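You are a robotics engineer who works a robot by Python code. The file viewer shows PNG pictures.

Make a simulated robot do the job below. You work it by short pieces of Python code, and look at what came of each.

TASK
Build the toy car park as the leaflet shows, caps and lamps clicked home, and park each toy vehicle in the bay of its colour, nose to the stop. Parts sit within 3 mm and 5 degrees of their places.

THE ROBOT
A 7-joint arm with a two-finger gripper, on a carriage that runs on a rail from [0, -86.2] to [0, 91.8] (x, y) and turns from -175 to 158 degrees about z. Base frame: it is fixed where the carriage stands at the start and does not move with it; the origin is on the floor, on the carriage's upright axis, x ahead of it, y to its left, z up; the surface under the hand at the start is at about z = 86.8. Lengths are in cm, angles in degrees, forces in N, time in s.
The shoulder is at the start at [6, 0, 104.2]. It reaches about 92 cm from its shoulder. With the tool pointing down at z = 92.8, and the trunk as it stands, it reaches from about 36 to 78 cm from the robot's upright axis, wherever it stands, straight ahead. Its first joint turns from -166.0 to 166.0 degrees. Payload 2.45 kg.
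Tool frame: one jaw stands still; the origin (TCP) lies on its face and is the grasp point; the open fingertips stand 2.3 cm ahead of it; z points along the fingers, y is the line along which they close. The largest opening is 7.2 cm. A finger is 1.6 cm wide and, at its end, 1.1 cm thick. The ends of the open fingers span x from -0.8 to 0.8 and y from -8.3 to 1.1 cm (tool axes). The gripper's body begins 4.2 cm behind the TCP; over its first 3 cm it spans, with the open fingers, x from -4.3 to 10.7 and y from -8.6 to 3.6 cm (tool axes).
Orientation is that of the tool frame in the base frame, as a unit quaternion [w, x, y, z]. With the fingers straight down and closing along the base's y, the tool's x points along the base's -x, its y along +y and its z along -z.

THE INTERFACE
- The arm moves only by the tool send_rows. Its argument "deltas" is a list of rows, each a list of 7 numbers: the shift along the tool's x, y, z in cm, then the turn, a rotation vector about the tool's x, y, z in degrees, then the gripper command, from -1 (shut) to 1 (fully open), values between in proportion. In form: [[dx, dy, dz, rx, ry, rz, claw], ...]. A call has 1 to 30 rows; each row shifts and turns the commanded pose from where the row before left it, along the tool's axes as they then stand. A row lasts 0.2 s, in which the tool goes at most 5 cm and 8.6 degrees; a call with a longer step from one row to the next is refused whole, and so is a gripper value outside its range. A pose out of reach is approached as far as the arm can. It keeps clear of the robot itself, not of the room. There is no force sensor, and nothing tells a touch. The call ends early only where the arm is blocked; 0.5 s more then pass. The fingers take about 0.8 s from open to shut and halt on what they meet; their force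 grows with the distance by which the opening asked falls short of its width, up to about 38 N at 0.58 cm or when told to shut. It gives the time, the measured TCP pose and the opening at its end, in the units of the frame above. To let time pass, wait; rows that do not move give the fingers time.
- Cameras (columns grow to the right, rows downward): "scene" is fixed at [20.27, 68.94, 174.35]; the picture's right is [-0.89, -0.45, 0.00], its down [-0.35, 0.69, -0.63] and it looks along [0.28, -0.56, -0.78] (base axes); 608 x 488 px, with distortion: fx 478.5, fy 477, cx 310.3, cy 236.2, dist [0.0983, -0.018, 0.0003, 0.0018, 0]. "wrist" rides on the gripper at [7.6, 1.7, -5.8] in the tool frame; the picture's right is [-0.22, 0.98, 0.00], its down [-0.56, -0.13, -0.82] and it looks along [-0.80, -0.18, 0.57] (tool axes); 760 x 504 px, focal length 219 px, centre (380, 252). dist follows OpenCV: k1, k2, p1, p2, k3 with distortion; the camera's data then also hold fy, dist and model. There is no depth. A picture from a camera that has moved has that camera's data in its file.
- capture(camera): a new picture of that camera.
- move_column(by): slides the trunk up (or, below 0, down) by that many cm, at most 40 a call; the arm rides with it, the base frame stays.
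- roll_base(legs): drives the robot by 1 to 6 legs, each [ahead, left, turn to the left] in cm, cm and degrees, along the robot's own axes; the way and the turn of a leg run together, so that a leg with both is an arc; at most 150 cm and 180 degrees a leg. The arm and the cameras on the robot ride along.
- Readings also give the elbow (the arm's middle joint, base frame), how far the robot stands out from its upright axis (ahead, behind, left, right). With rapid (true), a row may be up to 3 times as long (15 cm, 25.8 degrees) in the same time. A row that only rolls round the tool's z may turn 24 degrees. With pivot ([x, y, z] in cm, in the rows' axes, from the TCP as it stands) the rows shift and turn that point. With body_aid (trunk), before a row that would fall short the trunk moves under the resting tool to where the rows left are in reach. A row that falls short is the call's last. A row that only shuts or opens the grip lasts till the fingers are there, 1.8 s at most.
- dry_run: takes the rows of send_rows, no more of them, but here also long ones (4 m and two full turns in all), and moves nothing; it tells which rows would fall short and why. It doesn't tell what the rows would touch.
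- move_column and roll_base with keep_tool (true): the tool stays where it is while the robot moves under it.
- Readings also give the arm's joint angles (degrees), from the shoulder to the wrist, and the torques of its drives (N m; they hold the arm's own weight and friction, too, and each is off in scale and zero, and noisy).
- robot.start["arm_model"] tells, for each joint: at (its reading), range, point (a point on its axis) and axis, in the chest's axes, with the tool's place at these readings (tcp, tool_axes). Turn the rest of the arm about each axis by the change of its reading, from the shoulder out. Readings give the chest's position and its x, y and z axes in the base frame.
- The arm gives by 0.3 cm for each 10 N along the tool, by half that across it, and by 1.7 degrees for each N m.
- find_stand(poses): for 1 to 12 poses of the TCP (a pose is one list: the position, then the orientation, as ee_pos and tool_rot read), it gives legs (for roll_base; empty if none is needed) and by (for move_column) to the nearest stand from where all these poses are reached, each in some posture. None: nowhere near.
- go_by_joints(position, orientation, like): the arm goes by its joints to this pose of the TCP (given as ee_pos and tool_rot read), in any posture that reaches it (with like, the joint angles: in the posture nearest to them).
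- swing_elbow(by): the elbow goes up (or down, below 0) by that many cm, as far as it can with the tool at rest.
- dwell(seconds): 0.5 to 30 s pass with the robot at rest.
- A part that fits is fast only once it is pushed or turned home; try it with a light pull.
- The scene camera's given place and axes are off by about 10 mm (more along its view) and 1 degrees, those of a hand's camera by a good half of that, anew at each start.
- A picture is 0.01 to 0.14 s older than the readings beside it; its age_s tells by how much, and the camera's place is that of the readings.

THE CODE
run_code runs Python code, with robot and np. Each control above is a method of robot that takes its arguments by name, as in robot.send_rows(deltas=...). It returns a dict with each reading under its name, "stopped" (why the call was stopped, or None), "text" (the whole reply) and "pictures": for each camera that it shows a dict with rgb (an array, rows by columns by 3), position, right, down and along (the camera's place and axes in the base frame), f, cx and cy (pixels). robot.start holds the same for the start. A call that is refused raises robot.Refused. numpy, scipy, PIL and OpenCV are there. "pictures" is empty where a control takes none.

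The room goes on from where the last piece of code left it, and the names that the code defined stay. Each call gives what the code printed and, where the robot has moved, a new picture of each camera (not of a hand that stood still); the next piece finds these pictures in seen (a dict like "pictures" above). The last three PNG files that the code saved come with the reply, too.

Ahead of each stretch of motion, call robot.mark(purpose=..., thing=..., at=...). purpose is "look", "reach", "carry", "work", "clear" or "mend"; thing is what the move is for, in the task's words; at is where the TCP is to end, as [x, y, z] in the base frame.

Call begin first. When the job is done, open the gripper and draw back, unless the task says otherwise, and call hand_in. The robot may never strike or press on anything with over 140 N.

Request:
begin()

```text
The code runs in /workdir/runs/start0.
t: 0.0
ee_pos: [46.11, -14.87, 114.52]
tool_rot: [0.0, 0.0, 1.0, 0.0]
gripper_width: 7.2
joint angles: [9.1, 11.8, -13.3, 103.9, -18.4, 76.3, -44.9]
joint torques: [-0.11, -14.2, -0.68, -7.78, -0.08, -0.14, -0.04]
elbow: [17.6, -2.67, 143.15]
trunk travel left (down, up): [-52.5, 6.5]
robot x, y, heading: [0.24, -0.16, -0.2]
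stands out: [52.6, 22.8, 112.8, 107.2]
chest position: [0.05, 0.04, 104.28]
chest axes: [[1.0, 0.0, 0.0], [0.0, 1.0, 0.0], [0.0, 0.0, 1.0]]
at 0 s; pictures: scene, wrist
```

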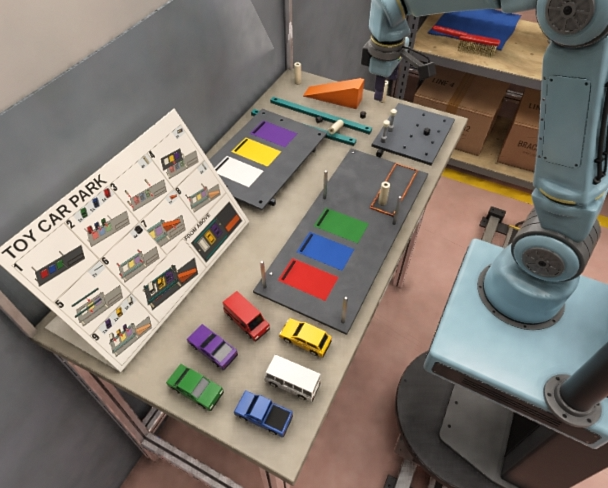

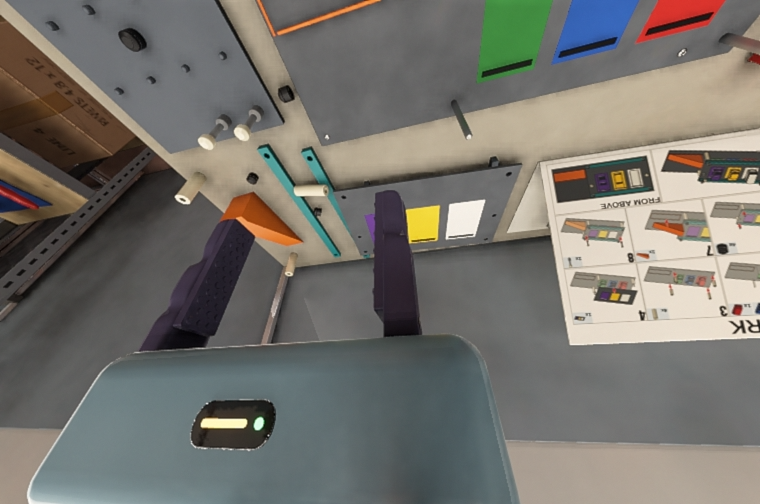

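```python
import numpy as np, cv2
from PIL import Image
print(robot.start.keys())
for k,v in robot.start.items():
    if k not in('pictures',): print(k, v)
P=robot.start['pictures']
for c in P:
    print(c,{k:(v if k!='rgb' else v.shape) for k,v in P[c].items()})
def up(rgb,box,s,name):
    x0,y0,x1,y1=box
    im=cv2.resize(rgb[y0:y1,x0:x1],None,fx=s,fy=s,interpolation=cv2.INTER_CUBIC)
    Image.fromarray(im).save(name)
up(P['scene']['rgb'],(0,100,260,380),4,'a.png')
up(P['scene']['rgb'],(200,40,480,250),4,'b.png')
up(P['scene']['rgb'],(150,190,430,450),4,'c.png')
```

```text
dict_keys(['stopped', 'text', 't', 'ee_pos', 'tool_rot', 'gripper_width', 'joint angles', 'joint torques', 'elbow', 'trunk travel left (down, up)', 'robot x, y, heading', 'stands out', 'chest position', 'chest axes', 'pictures', 'arm_model'])
stopped None
text t: 0.0
ee_pos: [46.11, -14.87, 114.52]
tool_rot: [0.0, 0.0, 1.0, 0.0]
gripper_width: 7.2
joint angles: [9.1, 11.8, -13.3, 103.9, -18.4, 76.3, -44.9]
joint torques: [-0.11, -14.2, -0.68, -7.78, -0.08, -0.14, -0.04]
elbow: [17.6, -2.67, 143.15]
trunk travel left (down, up): [-52.5, 6.5]
robot x, y, heading: [0.24, -0.16, -0.2]
stands out: [52.6, 22.8, 112.8, 107.2]
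chest position: [0.05, 0.04, 104.28]
chest axes: [[1.0, 0.0, 0.0], [0.0, 1.0, 0.0], [0.0, 0.0, 1.0]]
t 0.0
ee_pos [46.11, -14.87, 114.52]
tool_rot [0.0, 0.0, 1.0, 0.0]
gripper_width 7.2
joint angles [9.1, 11.8, -13.3, 103.9, -18.4, 76.3, -44.9]
joint torques [-0.11, -14.2, -0.68, -7.78, -0.08, -0.14, -0.04]
elbow [17.6, -2.67, 143.15]
trunk travel left (down, up) [-52.5, 6.5]
robot x, y, heading [0.24, -0.16, -0.2]
stands out [52.6, 22.8, 112.8, 107.2]
chest position [0.05, 0.04, 104.28]
chest axes [[1.0, 0.0, 0.0], [0.0, 1.0, 0.0], [0.0, 0.0, 1.0]]
arm_model {'at': [9.13, 11.77, -13.29, 103.91, -18.45, 76.27, -44.87], 'range': [[-164.0, 164.0], [-84.0, 118.0], [-147.0, 147.0], [2.0, 147.0], [-164.0, 164.0], [-164.0, 164.0], [-172.0, 172.0]], 'point': [[6.0, 0.0, -16.84], [6.0, 0.0, 0.0], [8.45, -0.39, 11.92], [17.63, -2.76, 38.98], [27.82, -6.95, 37.99], [46.09, -14.87, 28.56], [46.09, -14.87, 21.56]], 'axis': [[0.0, 0.0, -1.0], [0.1586, 0.9873, 0.0], [0.2014, -0.0323, 0.979], [0.3766, 0.9252, -0.0469], [0.8293, -0.3593, -0.4281], [0.611, 0.6138, -0.4999], [0.0001, 0.0002, -1.0]], 'slides': [False, False, False, False, False, False, False], 'tcp': [46.09, -14.87, 10.4], 'tool_axes': [[-1.0, 0.0001, -0.0001], [0.0001, 1.0, 0.0002], [0.0001, 0.0002, -1.0]]}
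scene {'position': array([ 20.27,  68.94, 174.35]), 'right': array([-0.8935, -0.4491,  0.    ]), 'down': array([-0.3487,  0.6939, -0.63  ]), 'along': array([ 0.2829, -0.5629, -0.7766]), 'f': 478.5, 'cx': 310.3, 'cy': 236.2, 'fy': 477.0, 'dist': array([ 0.0983, -0.018 ,  0.0003,  0.0018,  0.    ]), 'model': 'radial', 'age_s': 0.089, 'rgb': (488, 608, 3)}
wrist {'position': array([ 38.48, -13.26, 120.43]), 'right': array([2.182e-01, 9.759e-01, 6.000e-04]), 'down': array([ 0.5598, -0.1256,  0.8191]), 'along': array([ 0.7994, -0.1784, -0.5737]), 'f': 218.9, 'cx': 380.0, 'cy': 252.0, 'age_s': 0.025, 'rgb': (504, 760, 3)}
at 0 s; pictures: a.png, b.png, c.png
```

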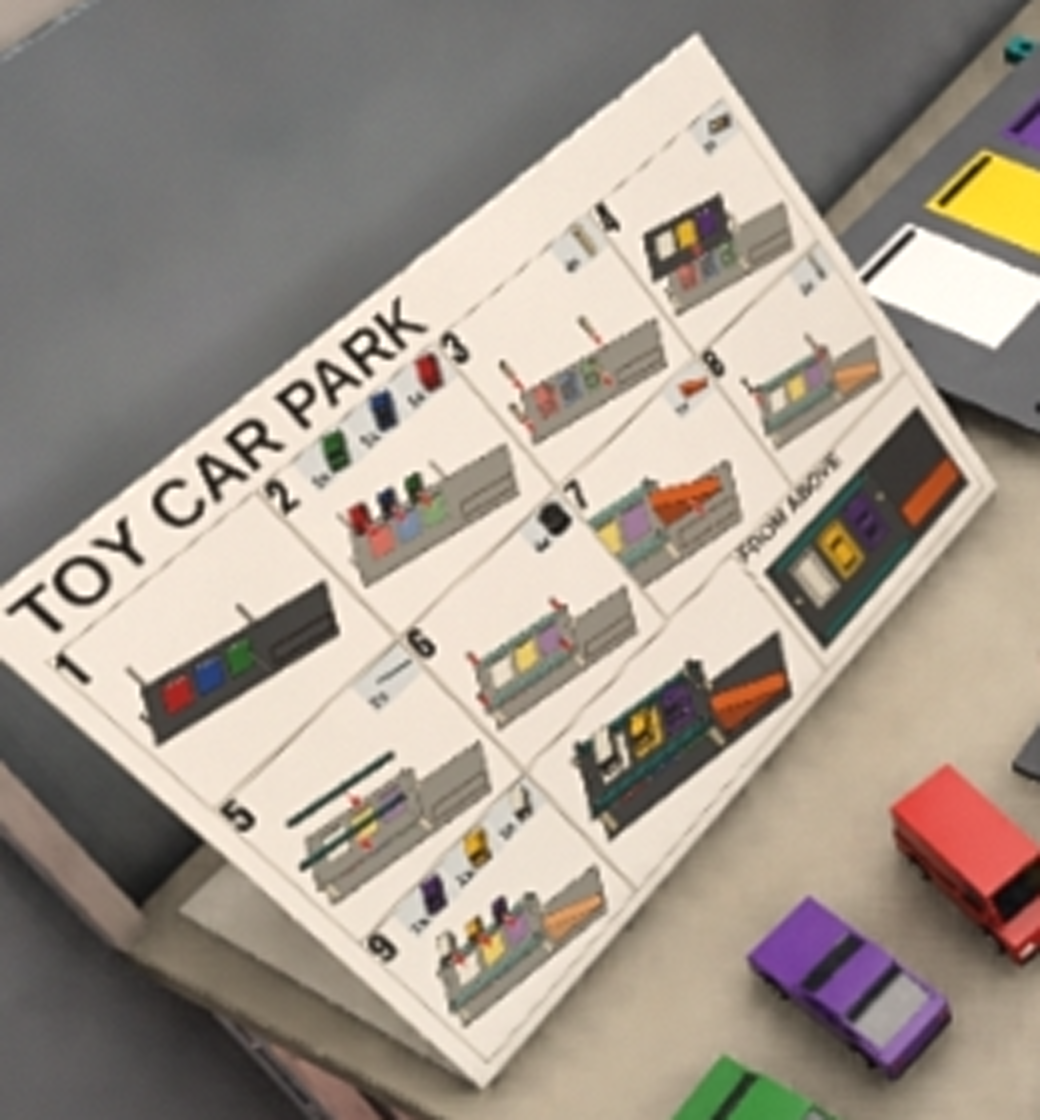

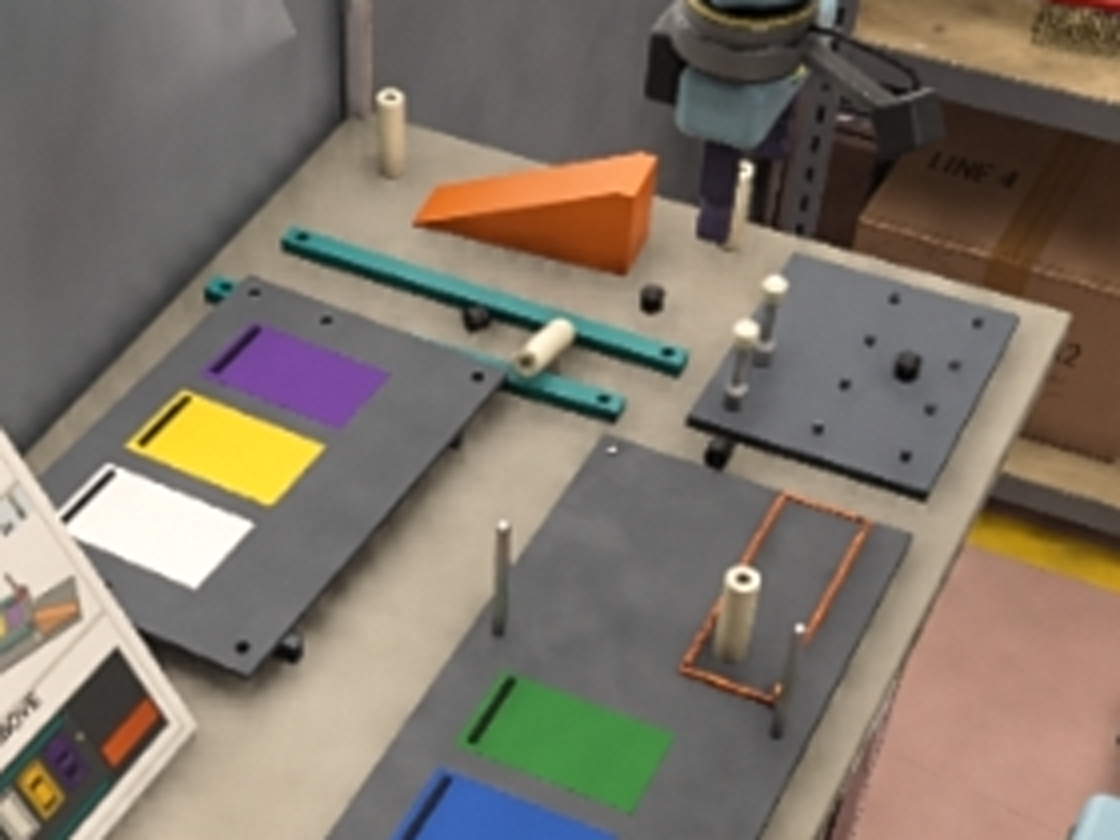

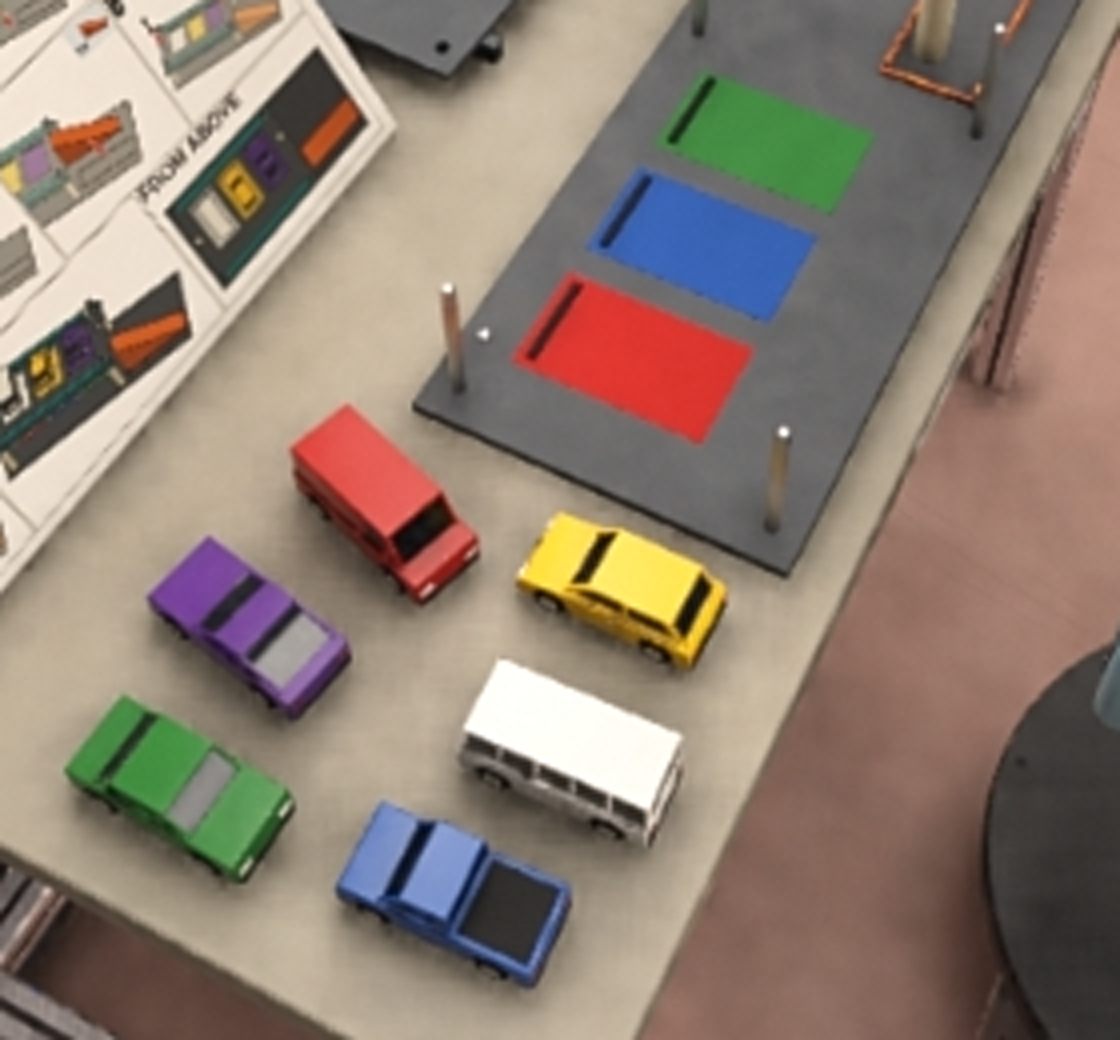

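```python
W=P['wrist']['rgb']
def upr(rgb,box,s,name):
    x0,y0,x1,y1=box
    im=cv2.resize(rgb[y0:y1,x0:x1],None,fx=s,fy=s,interpolation=cv2.INTER_CUBIC)[::-1,::-1]
    Image.fromarray(np.ascontiguousarray(im)).save(name)
upr(W,(530,120,760,350),5,'a.png')
up(W,(150,60,400,290),5,'b.png')
src=np.float32([[-3,247],[174,108],[249,222],[121,372]])
dst=np.float32([[0,0],[1400,0],[1400,1000],[0,1000]])
H=cv2.getPerspectiveTransform(src,dst)
Image.fromarray(cv2.warpPerspective(P['scene']['rgb'],H,(1400,1000),flags=cv2.INTER_LANCZOS4)).save('c.png')
```

```text
at 0 s; pictures: a.png, b.png, c.png
```

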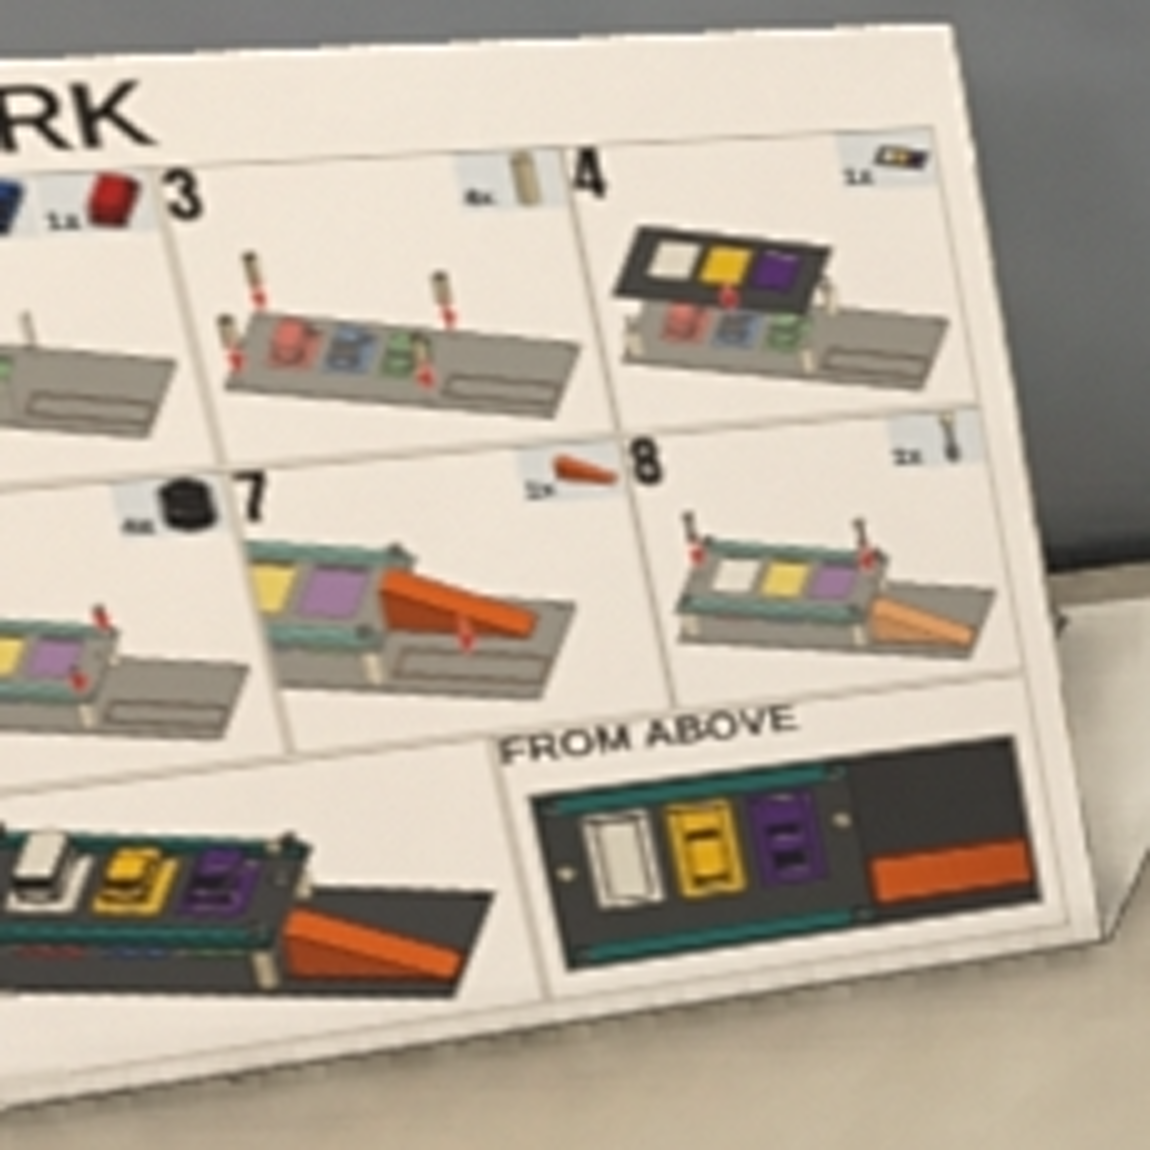

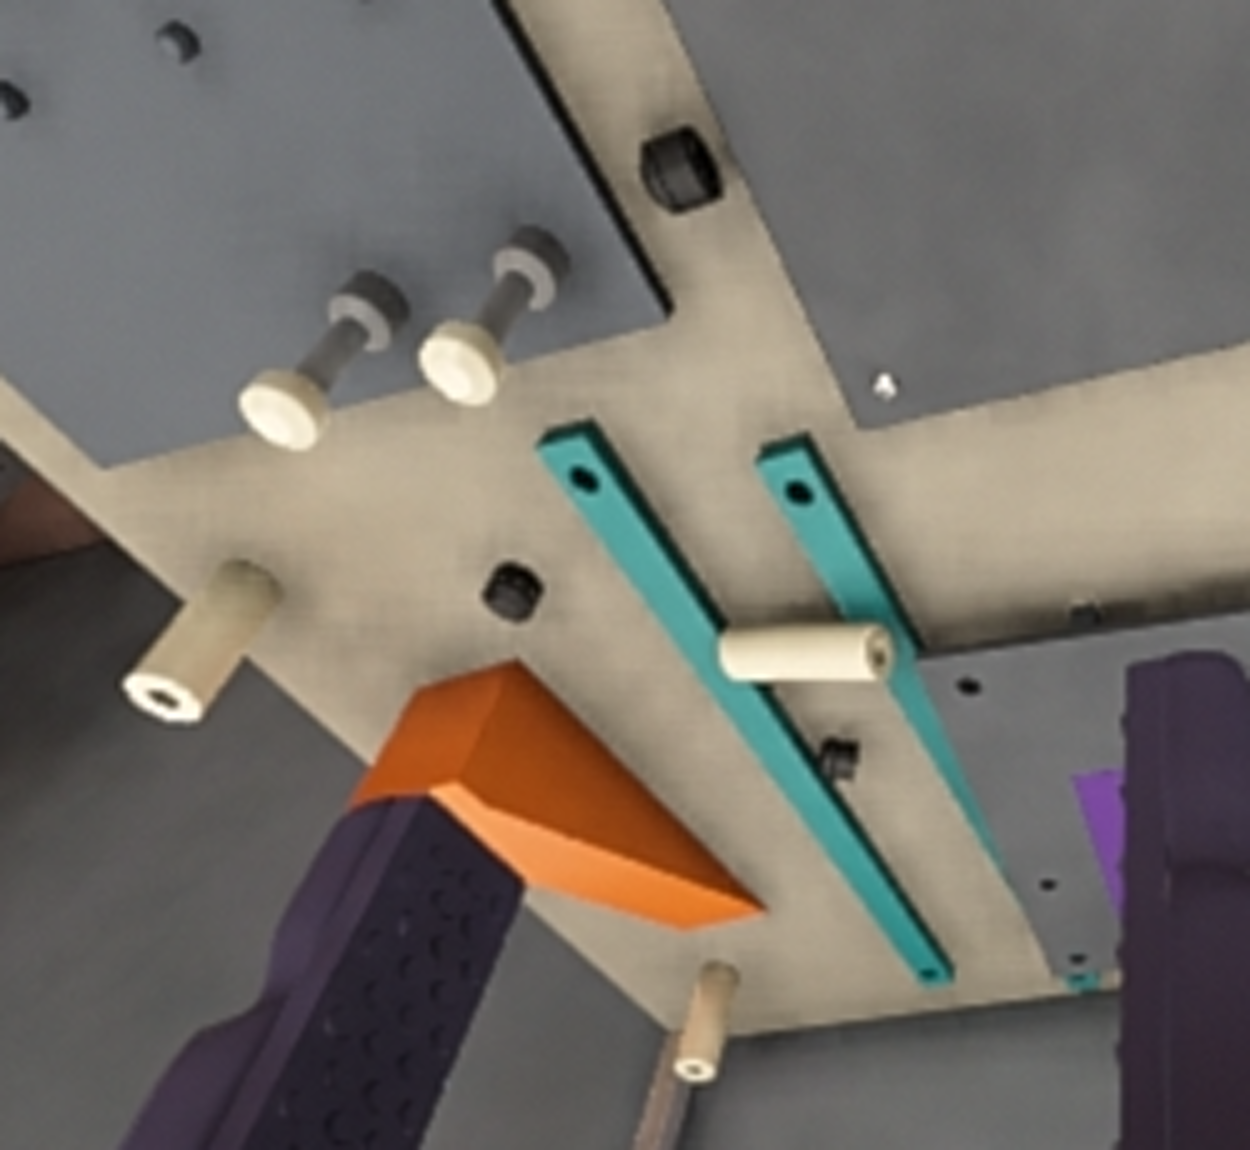

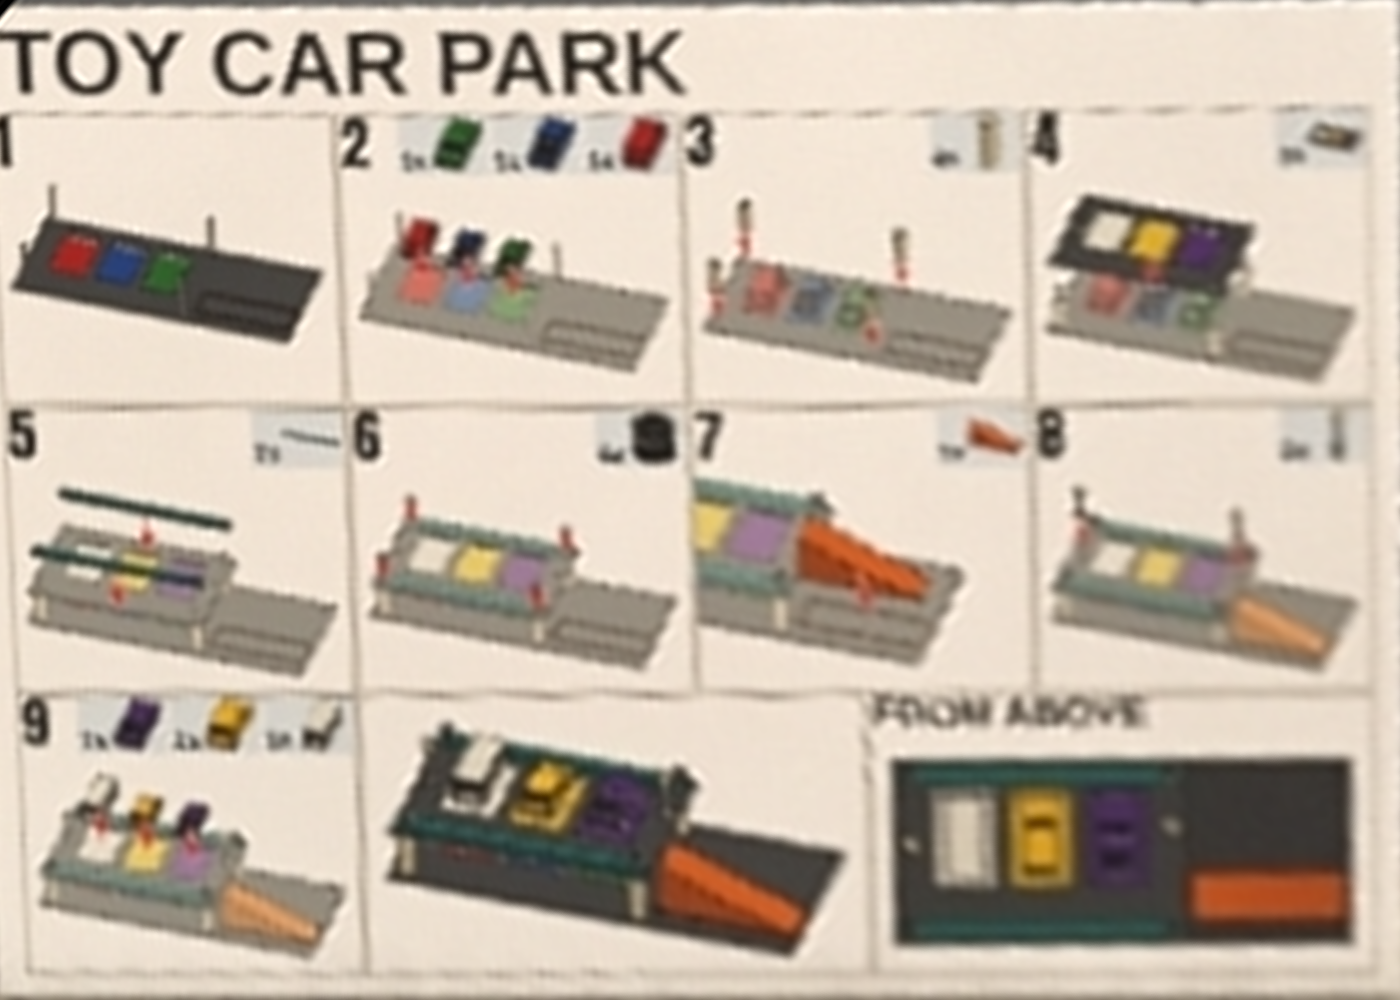

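```python
from scipy.spatial.transform import Rotation as Rot
from scipy.optimize import least_squares
np.set_printoptions(precision=2,suppress=True,linewidth=150)
def q2R(q): return Rot.from_quat([q[1],q[2],q[3],q[0]]).as_matrix()
def R2q(R):
    q=Rot.from_matrix(R).as_quat(); return [q[3],q[0],q[1],q[2]]
class Cam:
    def __init__(s,pos,R,f,fy,cx,cy,dist=None):
        s.pos=np.array(pos,float); s.R=np.array(R,float); s.f=f; s.fy=fy; s.cx=cx; s.cy=cy
        s.dist=np.zeros(5) if dist is None else np.array(dist,float)
        s.K=np.array([[f,0,cx],[0,fy,cy],[0,0,1.]])
    def proj(s,X):
        X=np.asarray(X,float); c=(X-s.pos)@s.R
        x=c[...,0]/c[...,2]; y=c[...,1]/c[...,2]
        k1,k2,p1,p2,k3=s.dist; r2=x*x+y*y; d=1+k1*r2+k2*r2*r2+k3*r2**3
        xd=x*d+2*p1*x*y+p2*(r2+2*x*x); yd=y*d+p1*(r2+2*y*y)+2*p2*x*y
        return np.stack([s.f*xd+s.cx,s.fy*yd+s.cy],-1)
    def ray(s,uv):
        uv=np.asarray(uv,float)
        n=cv2.undistortPoints(uv.reshape(-1,1,2),s.K,s.dist).reshape(-1,2)
        d=np.c_[n,np.ones(len(n))]@s.R.T
        d/=np.linalg.norm(d,axis=1)[:,None]
        return d.reshape(uv.shape[:-1]+(3,))
    def onz(s,uv,z):
        d=s.ray(uv); t=(z-s.pos[2])/d[...,2]
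        return s.pos+d*t[...,None]
def orth(R):
    U,_,Vt=np.linalg.svd(R); return U@Vt
def camof(p):
    return Cam(p['position'],orth(np.c_[p['right'],p['down'],p['along']]),p['f'],p.get('fy',p['f']),p['cx'],p['cy'],p.get('dist'))
def tri(obs):
    A=np.zeros((3,3));b=np.zeros(3)
    for c,uv in obs:
        d=c.ray(uv);M=np.eye(3)-np.outer(d,d);A+=M;b+=M@c.pos
    X=np.linalg.solve(A,b)
    return X,[np.round(c.proj(X)-uv,1) for c,uv in obs]
S0=camof(P['scene']);W0=camof(P['wrist'])
def ortho(cam,rgb,z,xr,yr,s):
    # x up, y left
    xs=np.arange(xr[1],xr[0],-1/s); ys=np.arange(yr[1],yr[0],-1/s)
    X,Y=np.meshgrid(xs,ys,indexing='ij')
    Pw=np.stack([X,Y,np.full_like(X,z)],-1)
    uv=cam.proj(Pw).astype(np.float32)
    uv[((Pw-cam.pos)@cam.R[:,2])<=0.1]=-10
    return cv2.remap(rgb,uv[...,0],uv[...,1],cv2.INTER_CUBIC)
def grid(im,xr,yr,s,step=5):
    im=im.copy()
    for x in np.arange(np.ceil(xr[0]/step)*step,xr[1],step):
        r=int(round((xr[1]-x)*s)); ov=im.copy(); cv2.line(ov,(0,r),(im.shape[1],r),(0,255,255),1); im=cv2.addWeighted(ov,.35,im,.65,0); cv2.putText(im,'%g'%x,(2,r-2),0,.45,(255,255,0),1)
    for y in np.arange(np.ceil(yr[0]/step)*step,yr[1],step):
        c=int(round((yr[1]-y)*s)); ov=im.copy(); cv2.line(ov,(c,0),(c,im.shape[0]),(0,255,255),1); im=cv2.addWeighted(ov,.35,im,.65,0); cv2.putText(im,'%g'%y,(c+2,12),0,.45,(255,255,0),1)
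    return im
xr=(25,95);yr=(-55,65)
Image.fromarray(grid(ortho(S0,P['scene']['rgb'],86.8,xr,yr,13),xr,yr,13)).save('a.png')
Image.fromarray(grid(ortho(W0,P['wrist']['rgb'],86.8,xr,yr,13),xr,yr,13)).save('b.png')
```

```text
at 0 s; pictures: a.png, b.png
```

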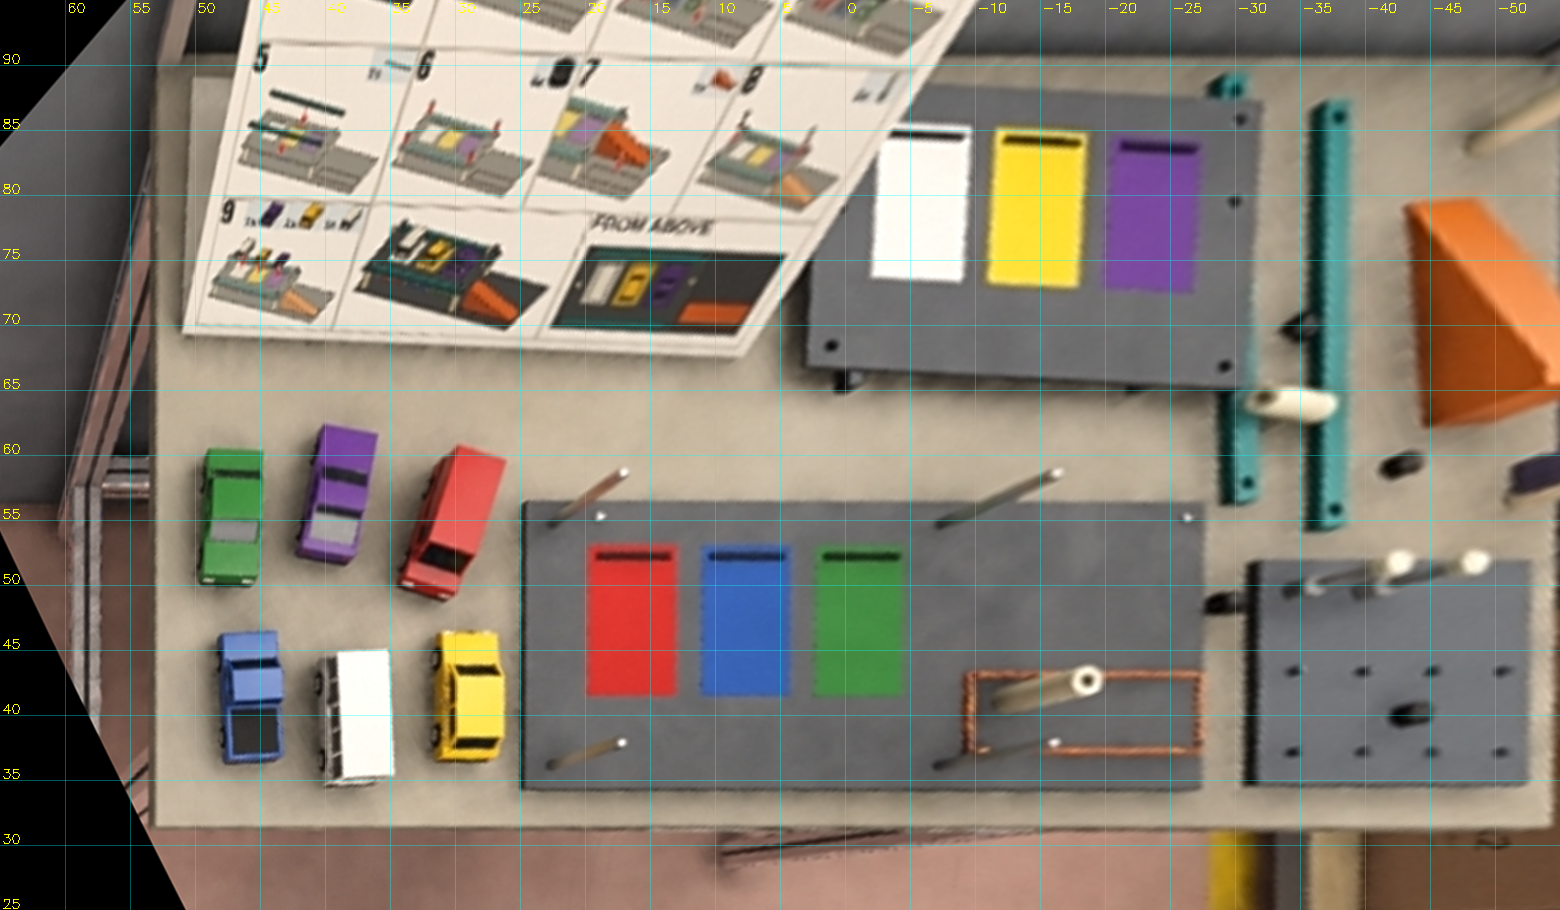

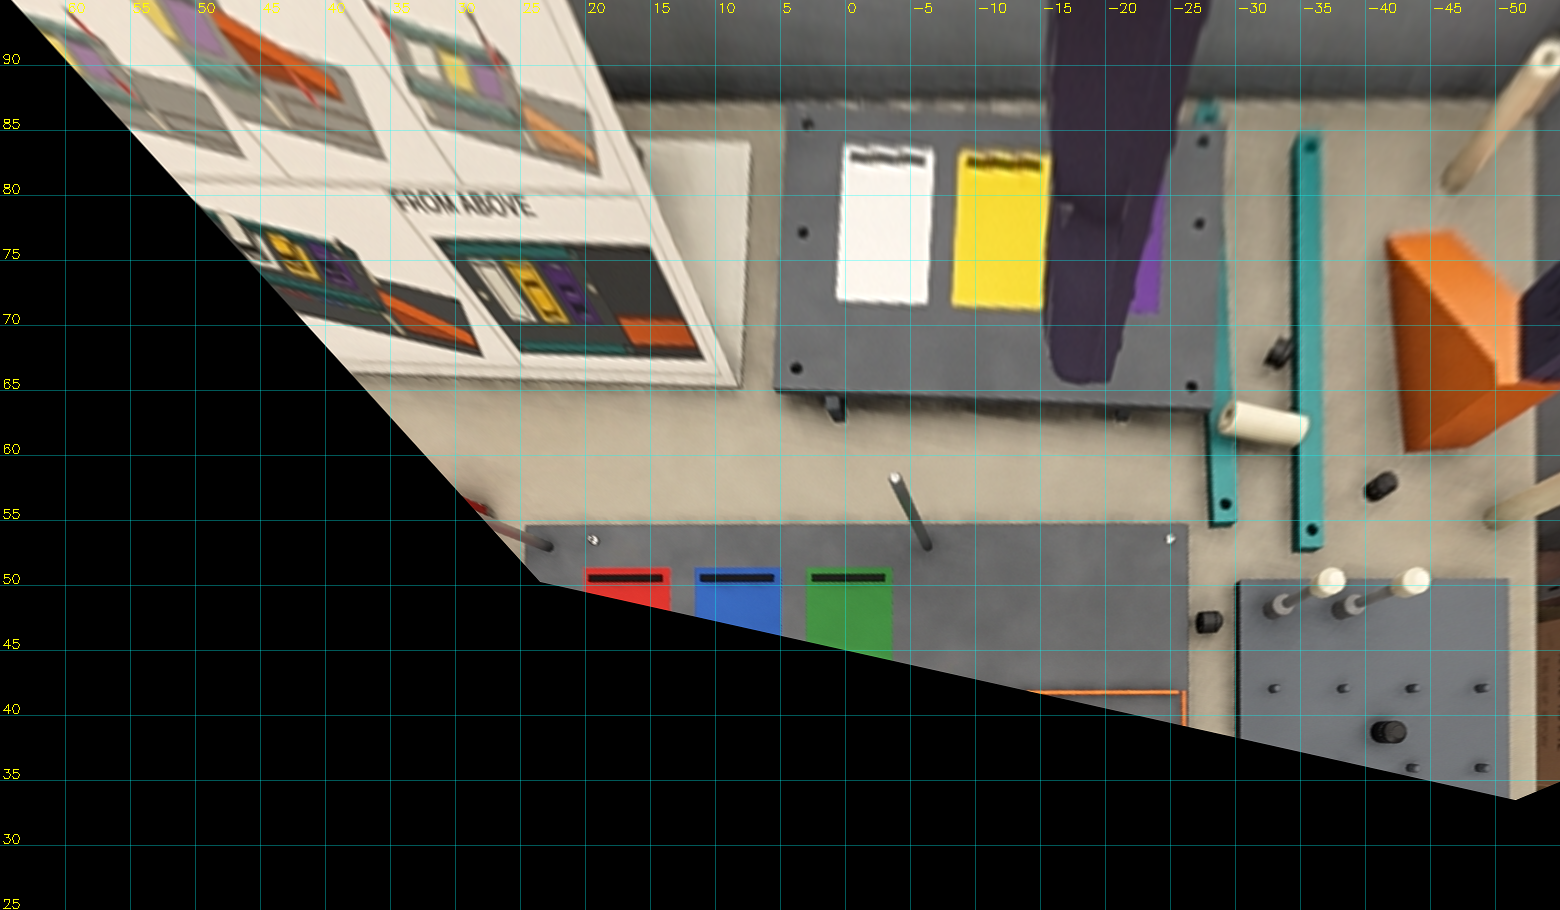

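```python
r1=robot.capture(camera='wrist'); r2=robot.capture(camera='wrist')
print(r1['text']); print(r1.keys())
a=r1['pictures']['wrist'];b=r2['pictures']['wrist']
np.set_printoptions(precision=4)
print({k:v for k,v in a.items() if k!='rgb'});print({k:v for k,v in b.items() if k!='rgb'})
print(np.std(a['rgb'].astype(float)-b['rgb']), np.std(a['rgb'].astype(float)-W))
s1=robot.capture(camera='scene')['pictures']['scene']; print(np.std(s1['rgb'].astype(float)-P['scene']['rgb']))
print([m for m in dir(robot) if not m.startswith('_')])
```

```text
taken
dict_keys(['stopped', 'text', 'taken', 'pictures'])
{'position': array([ 38.48, -13.26, 120.43]), 'right': array([0.2182, 0.9759, 0.0006]), 'down': array([ 0.5598, -0.1256,  0.8191]), 'along': array([ 0.7994, -0.1784, -0.5737]), 'f': 218.9, 'cx': 380.0, 'cy': 252.0, 'age_s': 0.025}
{'position': array([ 38.48, -13.26, 120.43]), 'right': array([0.2182, 0.9759, 0.0006]), 'down': array([ 0.5598, -0.1256,  0.8191]), 'along': array([ 0.7994, -0.1784, -0.5737]), 'f': 218.9, 'cx': 380.0, 'cy': 252.0, 'age_s': 0.025}
4.645239824138038 1.990857215052748
1.1314143355521644
['Refused', 'start']
at 0 s; pictures: none, as the robot has not moved
```

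```python
def avgcap(cam,n=6):
    ps=[robot.capture(camera=cam)['pictures'][cam] for _ in range(n)]
    p=dict(ps[-1]); p['rgb']=np.clip(np.mean([q['rgb'].astype(np.float32) for q in ps],0)+.5,0,255).astype(np.uint8); return p
SC0=avgcap('scene',12); WR0=avgcap('wrist',12)
def up(rgb,box,s,name,gam=1.0,flip=False,ticks=True):
    x0,y0,x1,y1=[int(v) for v in box]
    x0=max(x0,0);y0=max(y0,0);x1=min(x1,rgb.shape[1]);y1=min(y1,rgb.shape[0])
    im=cv2.resize(rgb[y0:y1,x0:x1],None,fx=s,fy=s,interpolation=cv2.INTER_CUBIC)
    if gam!=1: im=(255*(im/255.)**gam).astype(np.uint8)
    im=np.ascontiguousarray(im)
    if ticks:
        st=10 if s>=5 else (20 if s>=2.5 else 50)
        for x in range((x0//st+1)*st,x1,st):
            c=int((x-x0+.5)*s); cv2.line(im,(c,0),(c,8),(255,255,0),1); cv2.putText(im,str(x),(c-12,20),0,.4,(255,255,0),1)
        for y in range((y0//st+1)*st,y1,st):
            c=int((y-y0+.5)*s); cv2.line(im,(0,c),(8,c),(255,255,0),1); cv2.putText(im,str(y),(10,c+4),0,.4,(255,255,0),1)
    if name: Image.fromarray(im).save(name)
    return im
up(SC0['rgb'],(160,285,340,445),7,'a.png')
up(SC0['rgb'],(260,55,460,175),7,'b.png',gam=.7)
up(WR0['rgb'],(230,70,350,230),8,'c.png',gam=.6)
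```

```text
at 0 s; pictures: a.png, b.png, c.png
```

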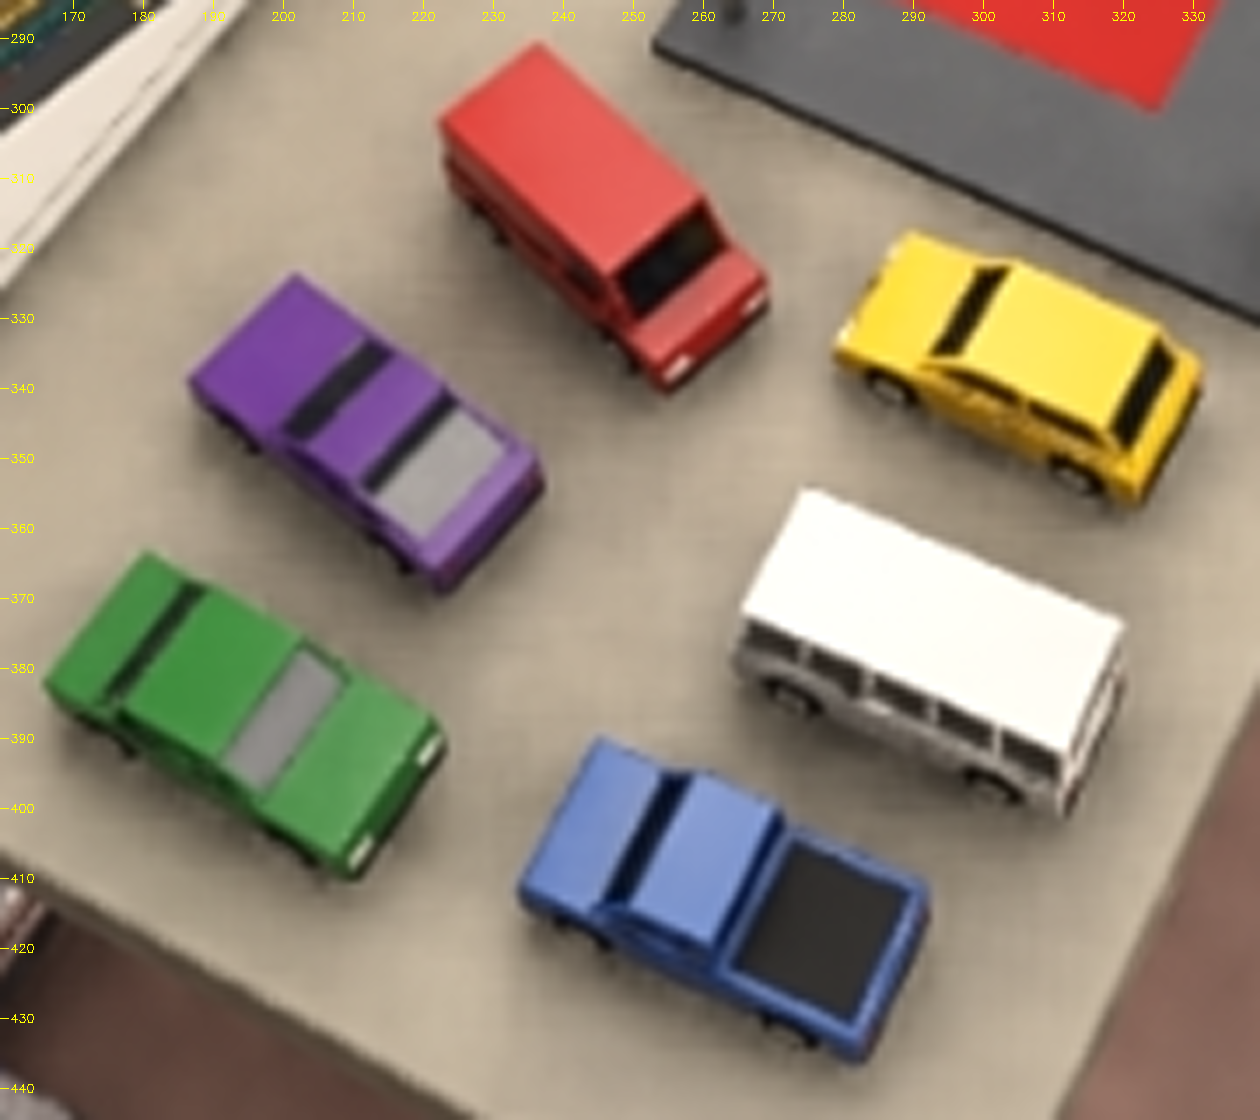

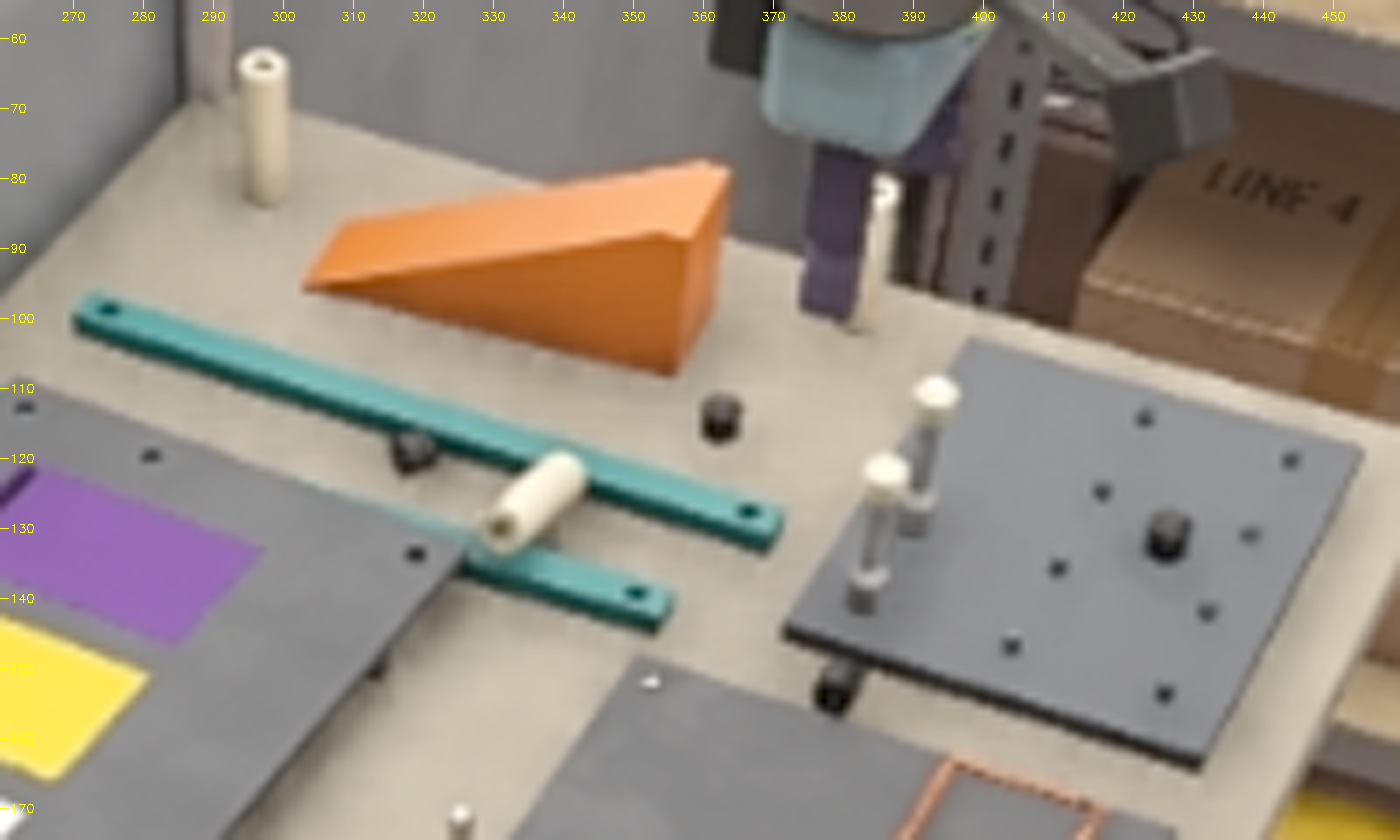

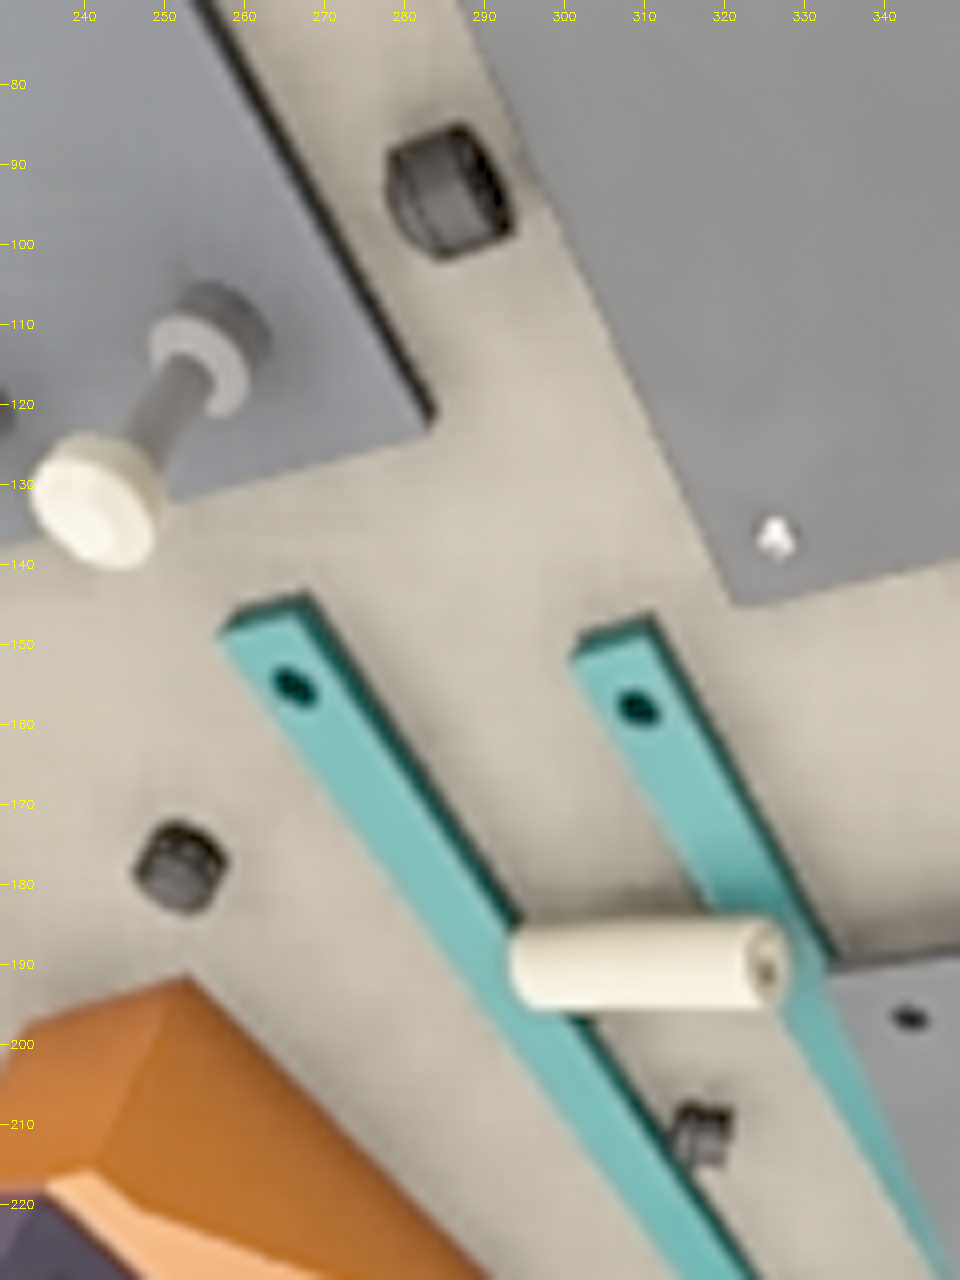

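```python
np.set_printoptions(precision=2,suppress=True,linewidth=160)
from scipy.spatial.transform import Slerp
R0=q2R([0,0,1,0])
def Rz(a): return Rot.from_euler('z',a,degrees=True).as_matrix()
def Ry(a): return Rot.from_euler('y',a,degrees=True).as_matrix()
def Rx(a): return Rot.from_euler('x',a,degrees=True).as_matrix()
def ORI(yaw=0,pitch=0,roll=0):
    # pitch>0: fingers lean forward (away from the camera side), about the closing axis
    return Rz(yaw)@Ry(-pitch)@Rx(roll)@R0
def claw(w): return float(np.clip(w/3.6-1,-1,1))
class St: pass
ST=St(); ST.p=np.array(robot.start['ee_pos'],float); ST.R=q2R(robot.start['tool_rot']); ST.w=7.2; ST.last=robot.start
LOG=[]
def pathrows(wps,v=4.0,om=7.5,blend=2.0,ease=True,p0=None,R0_=None,w0=None):
    """wps: list of (pos,R or None,width or None[,speed cm/row]); returns rows and end state"""
    p=ST.p.copy() if p0 is None else np.array(p0,float); R=ST.R.copy() if R0_ is None else R0_; w=ST.w if w0 is None else w0
    Ps=[p];Rs=[R];Ws=[w];Ts=[0.]
    for wp in wps:
        pn=Ps[-1] if wp[0] is None else np.array(wp[0],float); Rn=Rs[-1] if len(wp)<2 or wp[1] is None else wp[1]
        wn=Ws[-1] if len(wp)<3 or wp[2] is None else wp[2]; vv=v if len(wp)<4 else wp[3]
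        ang=np.degrees(Rot.from_matrix(Rs[-1].T@Rn).magnitude())
        Ts.append(Ts[-1]+max(np.linalg.norm(pn-Ps[-1])/vv,ang/om,0.3)); Ps.append(pn);Rs.append(Rn);Ws.append(wn)
    Ts=np.array(Ts);Ps=np.array(Ps);T=Ts[-1]
    sl=Slerp(Ts,Rot.from_matrix(np.array(Rs)))
    k=blend if ease else 0
    n=max(1,int(np.ceil(T+k-1e-6)))
    out=[]
    for i in range(1,n+1):
        t=i*(T+k)/n
        tt=np.clip(np.linspace(t-k,t,21),0,T)
        pp=np.array([np.interp(tt,Ts,Ps[:,j]).mean() for j in range(3)])
        RR=sl(tt).mean().as_matrix(); ww=np.interp(tt,Ts,Ws).mean()
        out.append((pp,RR,ww))
    out[-1]=(Ps[-1],Rs[-1],Ws[-1])
    rows=[]
    for pp,RR,ww in out:
        d=R.T@(pp-p); rv=Rot.from_matrix(R.T@RR).as_rotvec(degrees=True)
        rows.append([*map(float,d),*map(float,rv),claw(ww)]); p=pp;R=RR
    return rows,out
def ypr(R):
    M=R@R0.T; a=Rot.from_matrix(M).as_euler('ZYX',degrees=True); return np.array([a[0],-a[1],a[2]])
def report(r):
    e=np.array(r['ee_pos']); Rm=q2R(r['tool_rot'])
    print('t',r['t'],'ee',e,'err',e-ST.p,'rerr',Rot.from_matrix(Rm@ST.R.T).as_rotvec(degrees=True),'w',r['gripper_width'],'stop',r['stopped']); print('   q',r['joint angles'],'tq',r['joint torques'],'chest',r['chest position'])
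def send(rows,out,**kw):
    for i in range(0,len(rows),30):
        r=robot.send_rows(deltas=rows[i:i+30],**kw); ST.last=r
        ST.p,ST.R,ST.w=out[min(i+30,len(rows))-1]; ST.p=np.array(ST.p)
        LOG.append((ST.p.copy(),ST.R.copy(),ST.w,{k:v for k,v in r.items() if k!='pictures'}))
        if r['stopped']:
            print('STOPPED',r['text']); break
    report(r); return r
def go(wps,kw={},**k):
    rows,out=pathrows(wps,**k); return send(rows,out,**kw)
def grip(w,n=1):
    return send([[0,0,0,0,0,0,claw(w)]]*n,[(ST.p,ST.R,w)]*n)
def dry(poses,show=True):
    p=ST.p;R=ST.R;rows=[]
    for pp,RR in poses:
        pp=np.array(pp,float); rows.append([*map(float,R.T@(pp-p)),*map(float,Rot.from_matrix(R.T@RR).as_rotvec(degrees=True)),claw(ST.w)]);p=pp;R=RR
    r=robot.dry_run(deltas=rows)
    if show: print(r['text'])
    return r
V={}
def view(name,n=5,scene=False):
    p=avgcap('wrist',n); r=ST.last
    V[name]=dict(pic=p,rgb=p['rgb'],ee=np.array(r['ee_pos']),Rt=q2R(r['tool_rot']),cp=ST.p.copy(),cR=ST.R.copy(),w=r['gripper_width'],q=r['joint angles'],read={k:v for k,v in r.items() if k!='pictures'})
    if scene: V[name]['scene']=avgcap('scene',n)['rgb']
    return V[name]
V['v0']=dict(pic=WR0,rgb=WR0['rgb'],ee=ST.p.copy(),Rt=ST.R.copy(),cp=ST.p.copy(),cR=ST.R.copy(),w=7.2,q=robot.start['joint angles'],scene=SC0['rgb'])
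for s in (1,-1):
    dry([((53,48,100),ORI(0)),((53,48,90),ORI(0)),((53,48,100),ORI(0)),((50,25,103),ORI(90*s)),((46,-2,100),ORI(179*s)),((46,-2,90.5),ORI(179*s)),((46,-2,100),ORI(179*s)),((40,43,100),ORI(179*s)),((40,43,90),ORI(179*s)),((54,28,100),ORI(160 if s>0 else -200)),((54,28,90),ORI(160 if s>0 else -200))])
```

```text
every row is in reach
every row is in reach
at 0 s; pictures: scene, wrist
```

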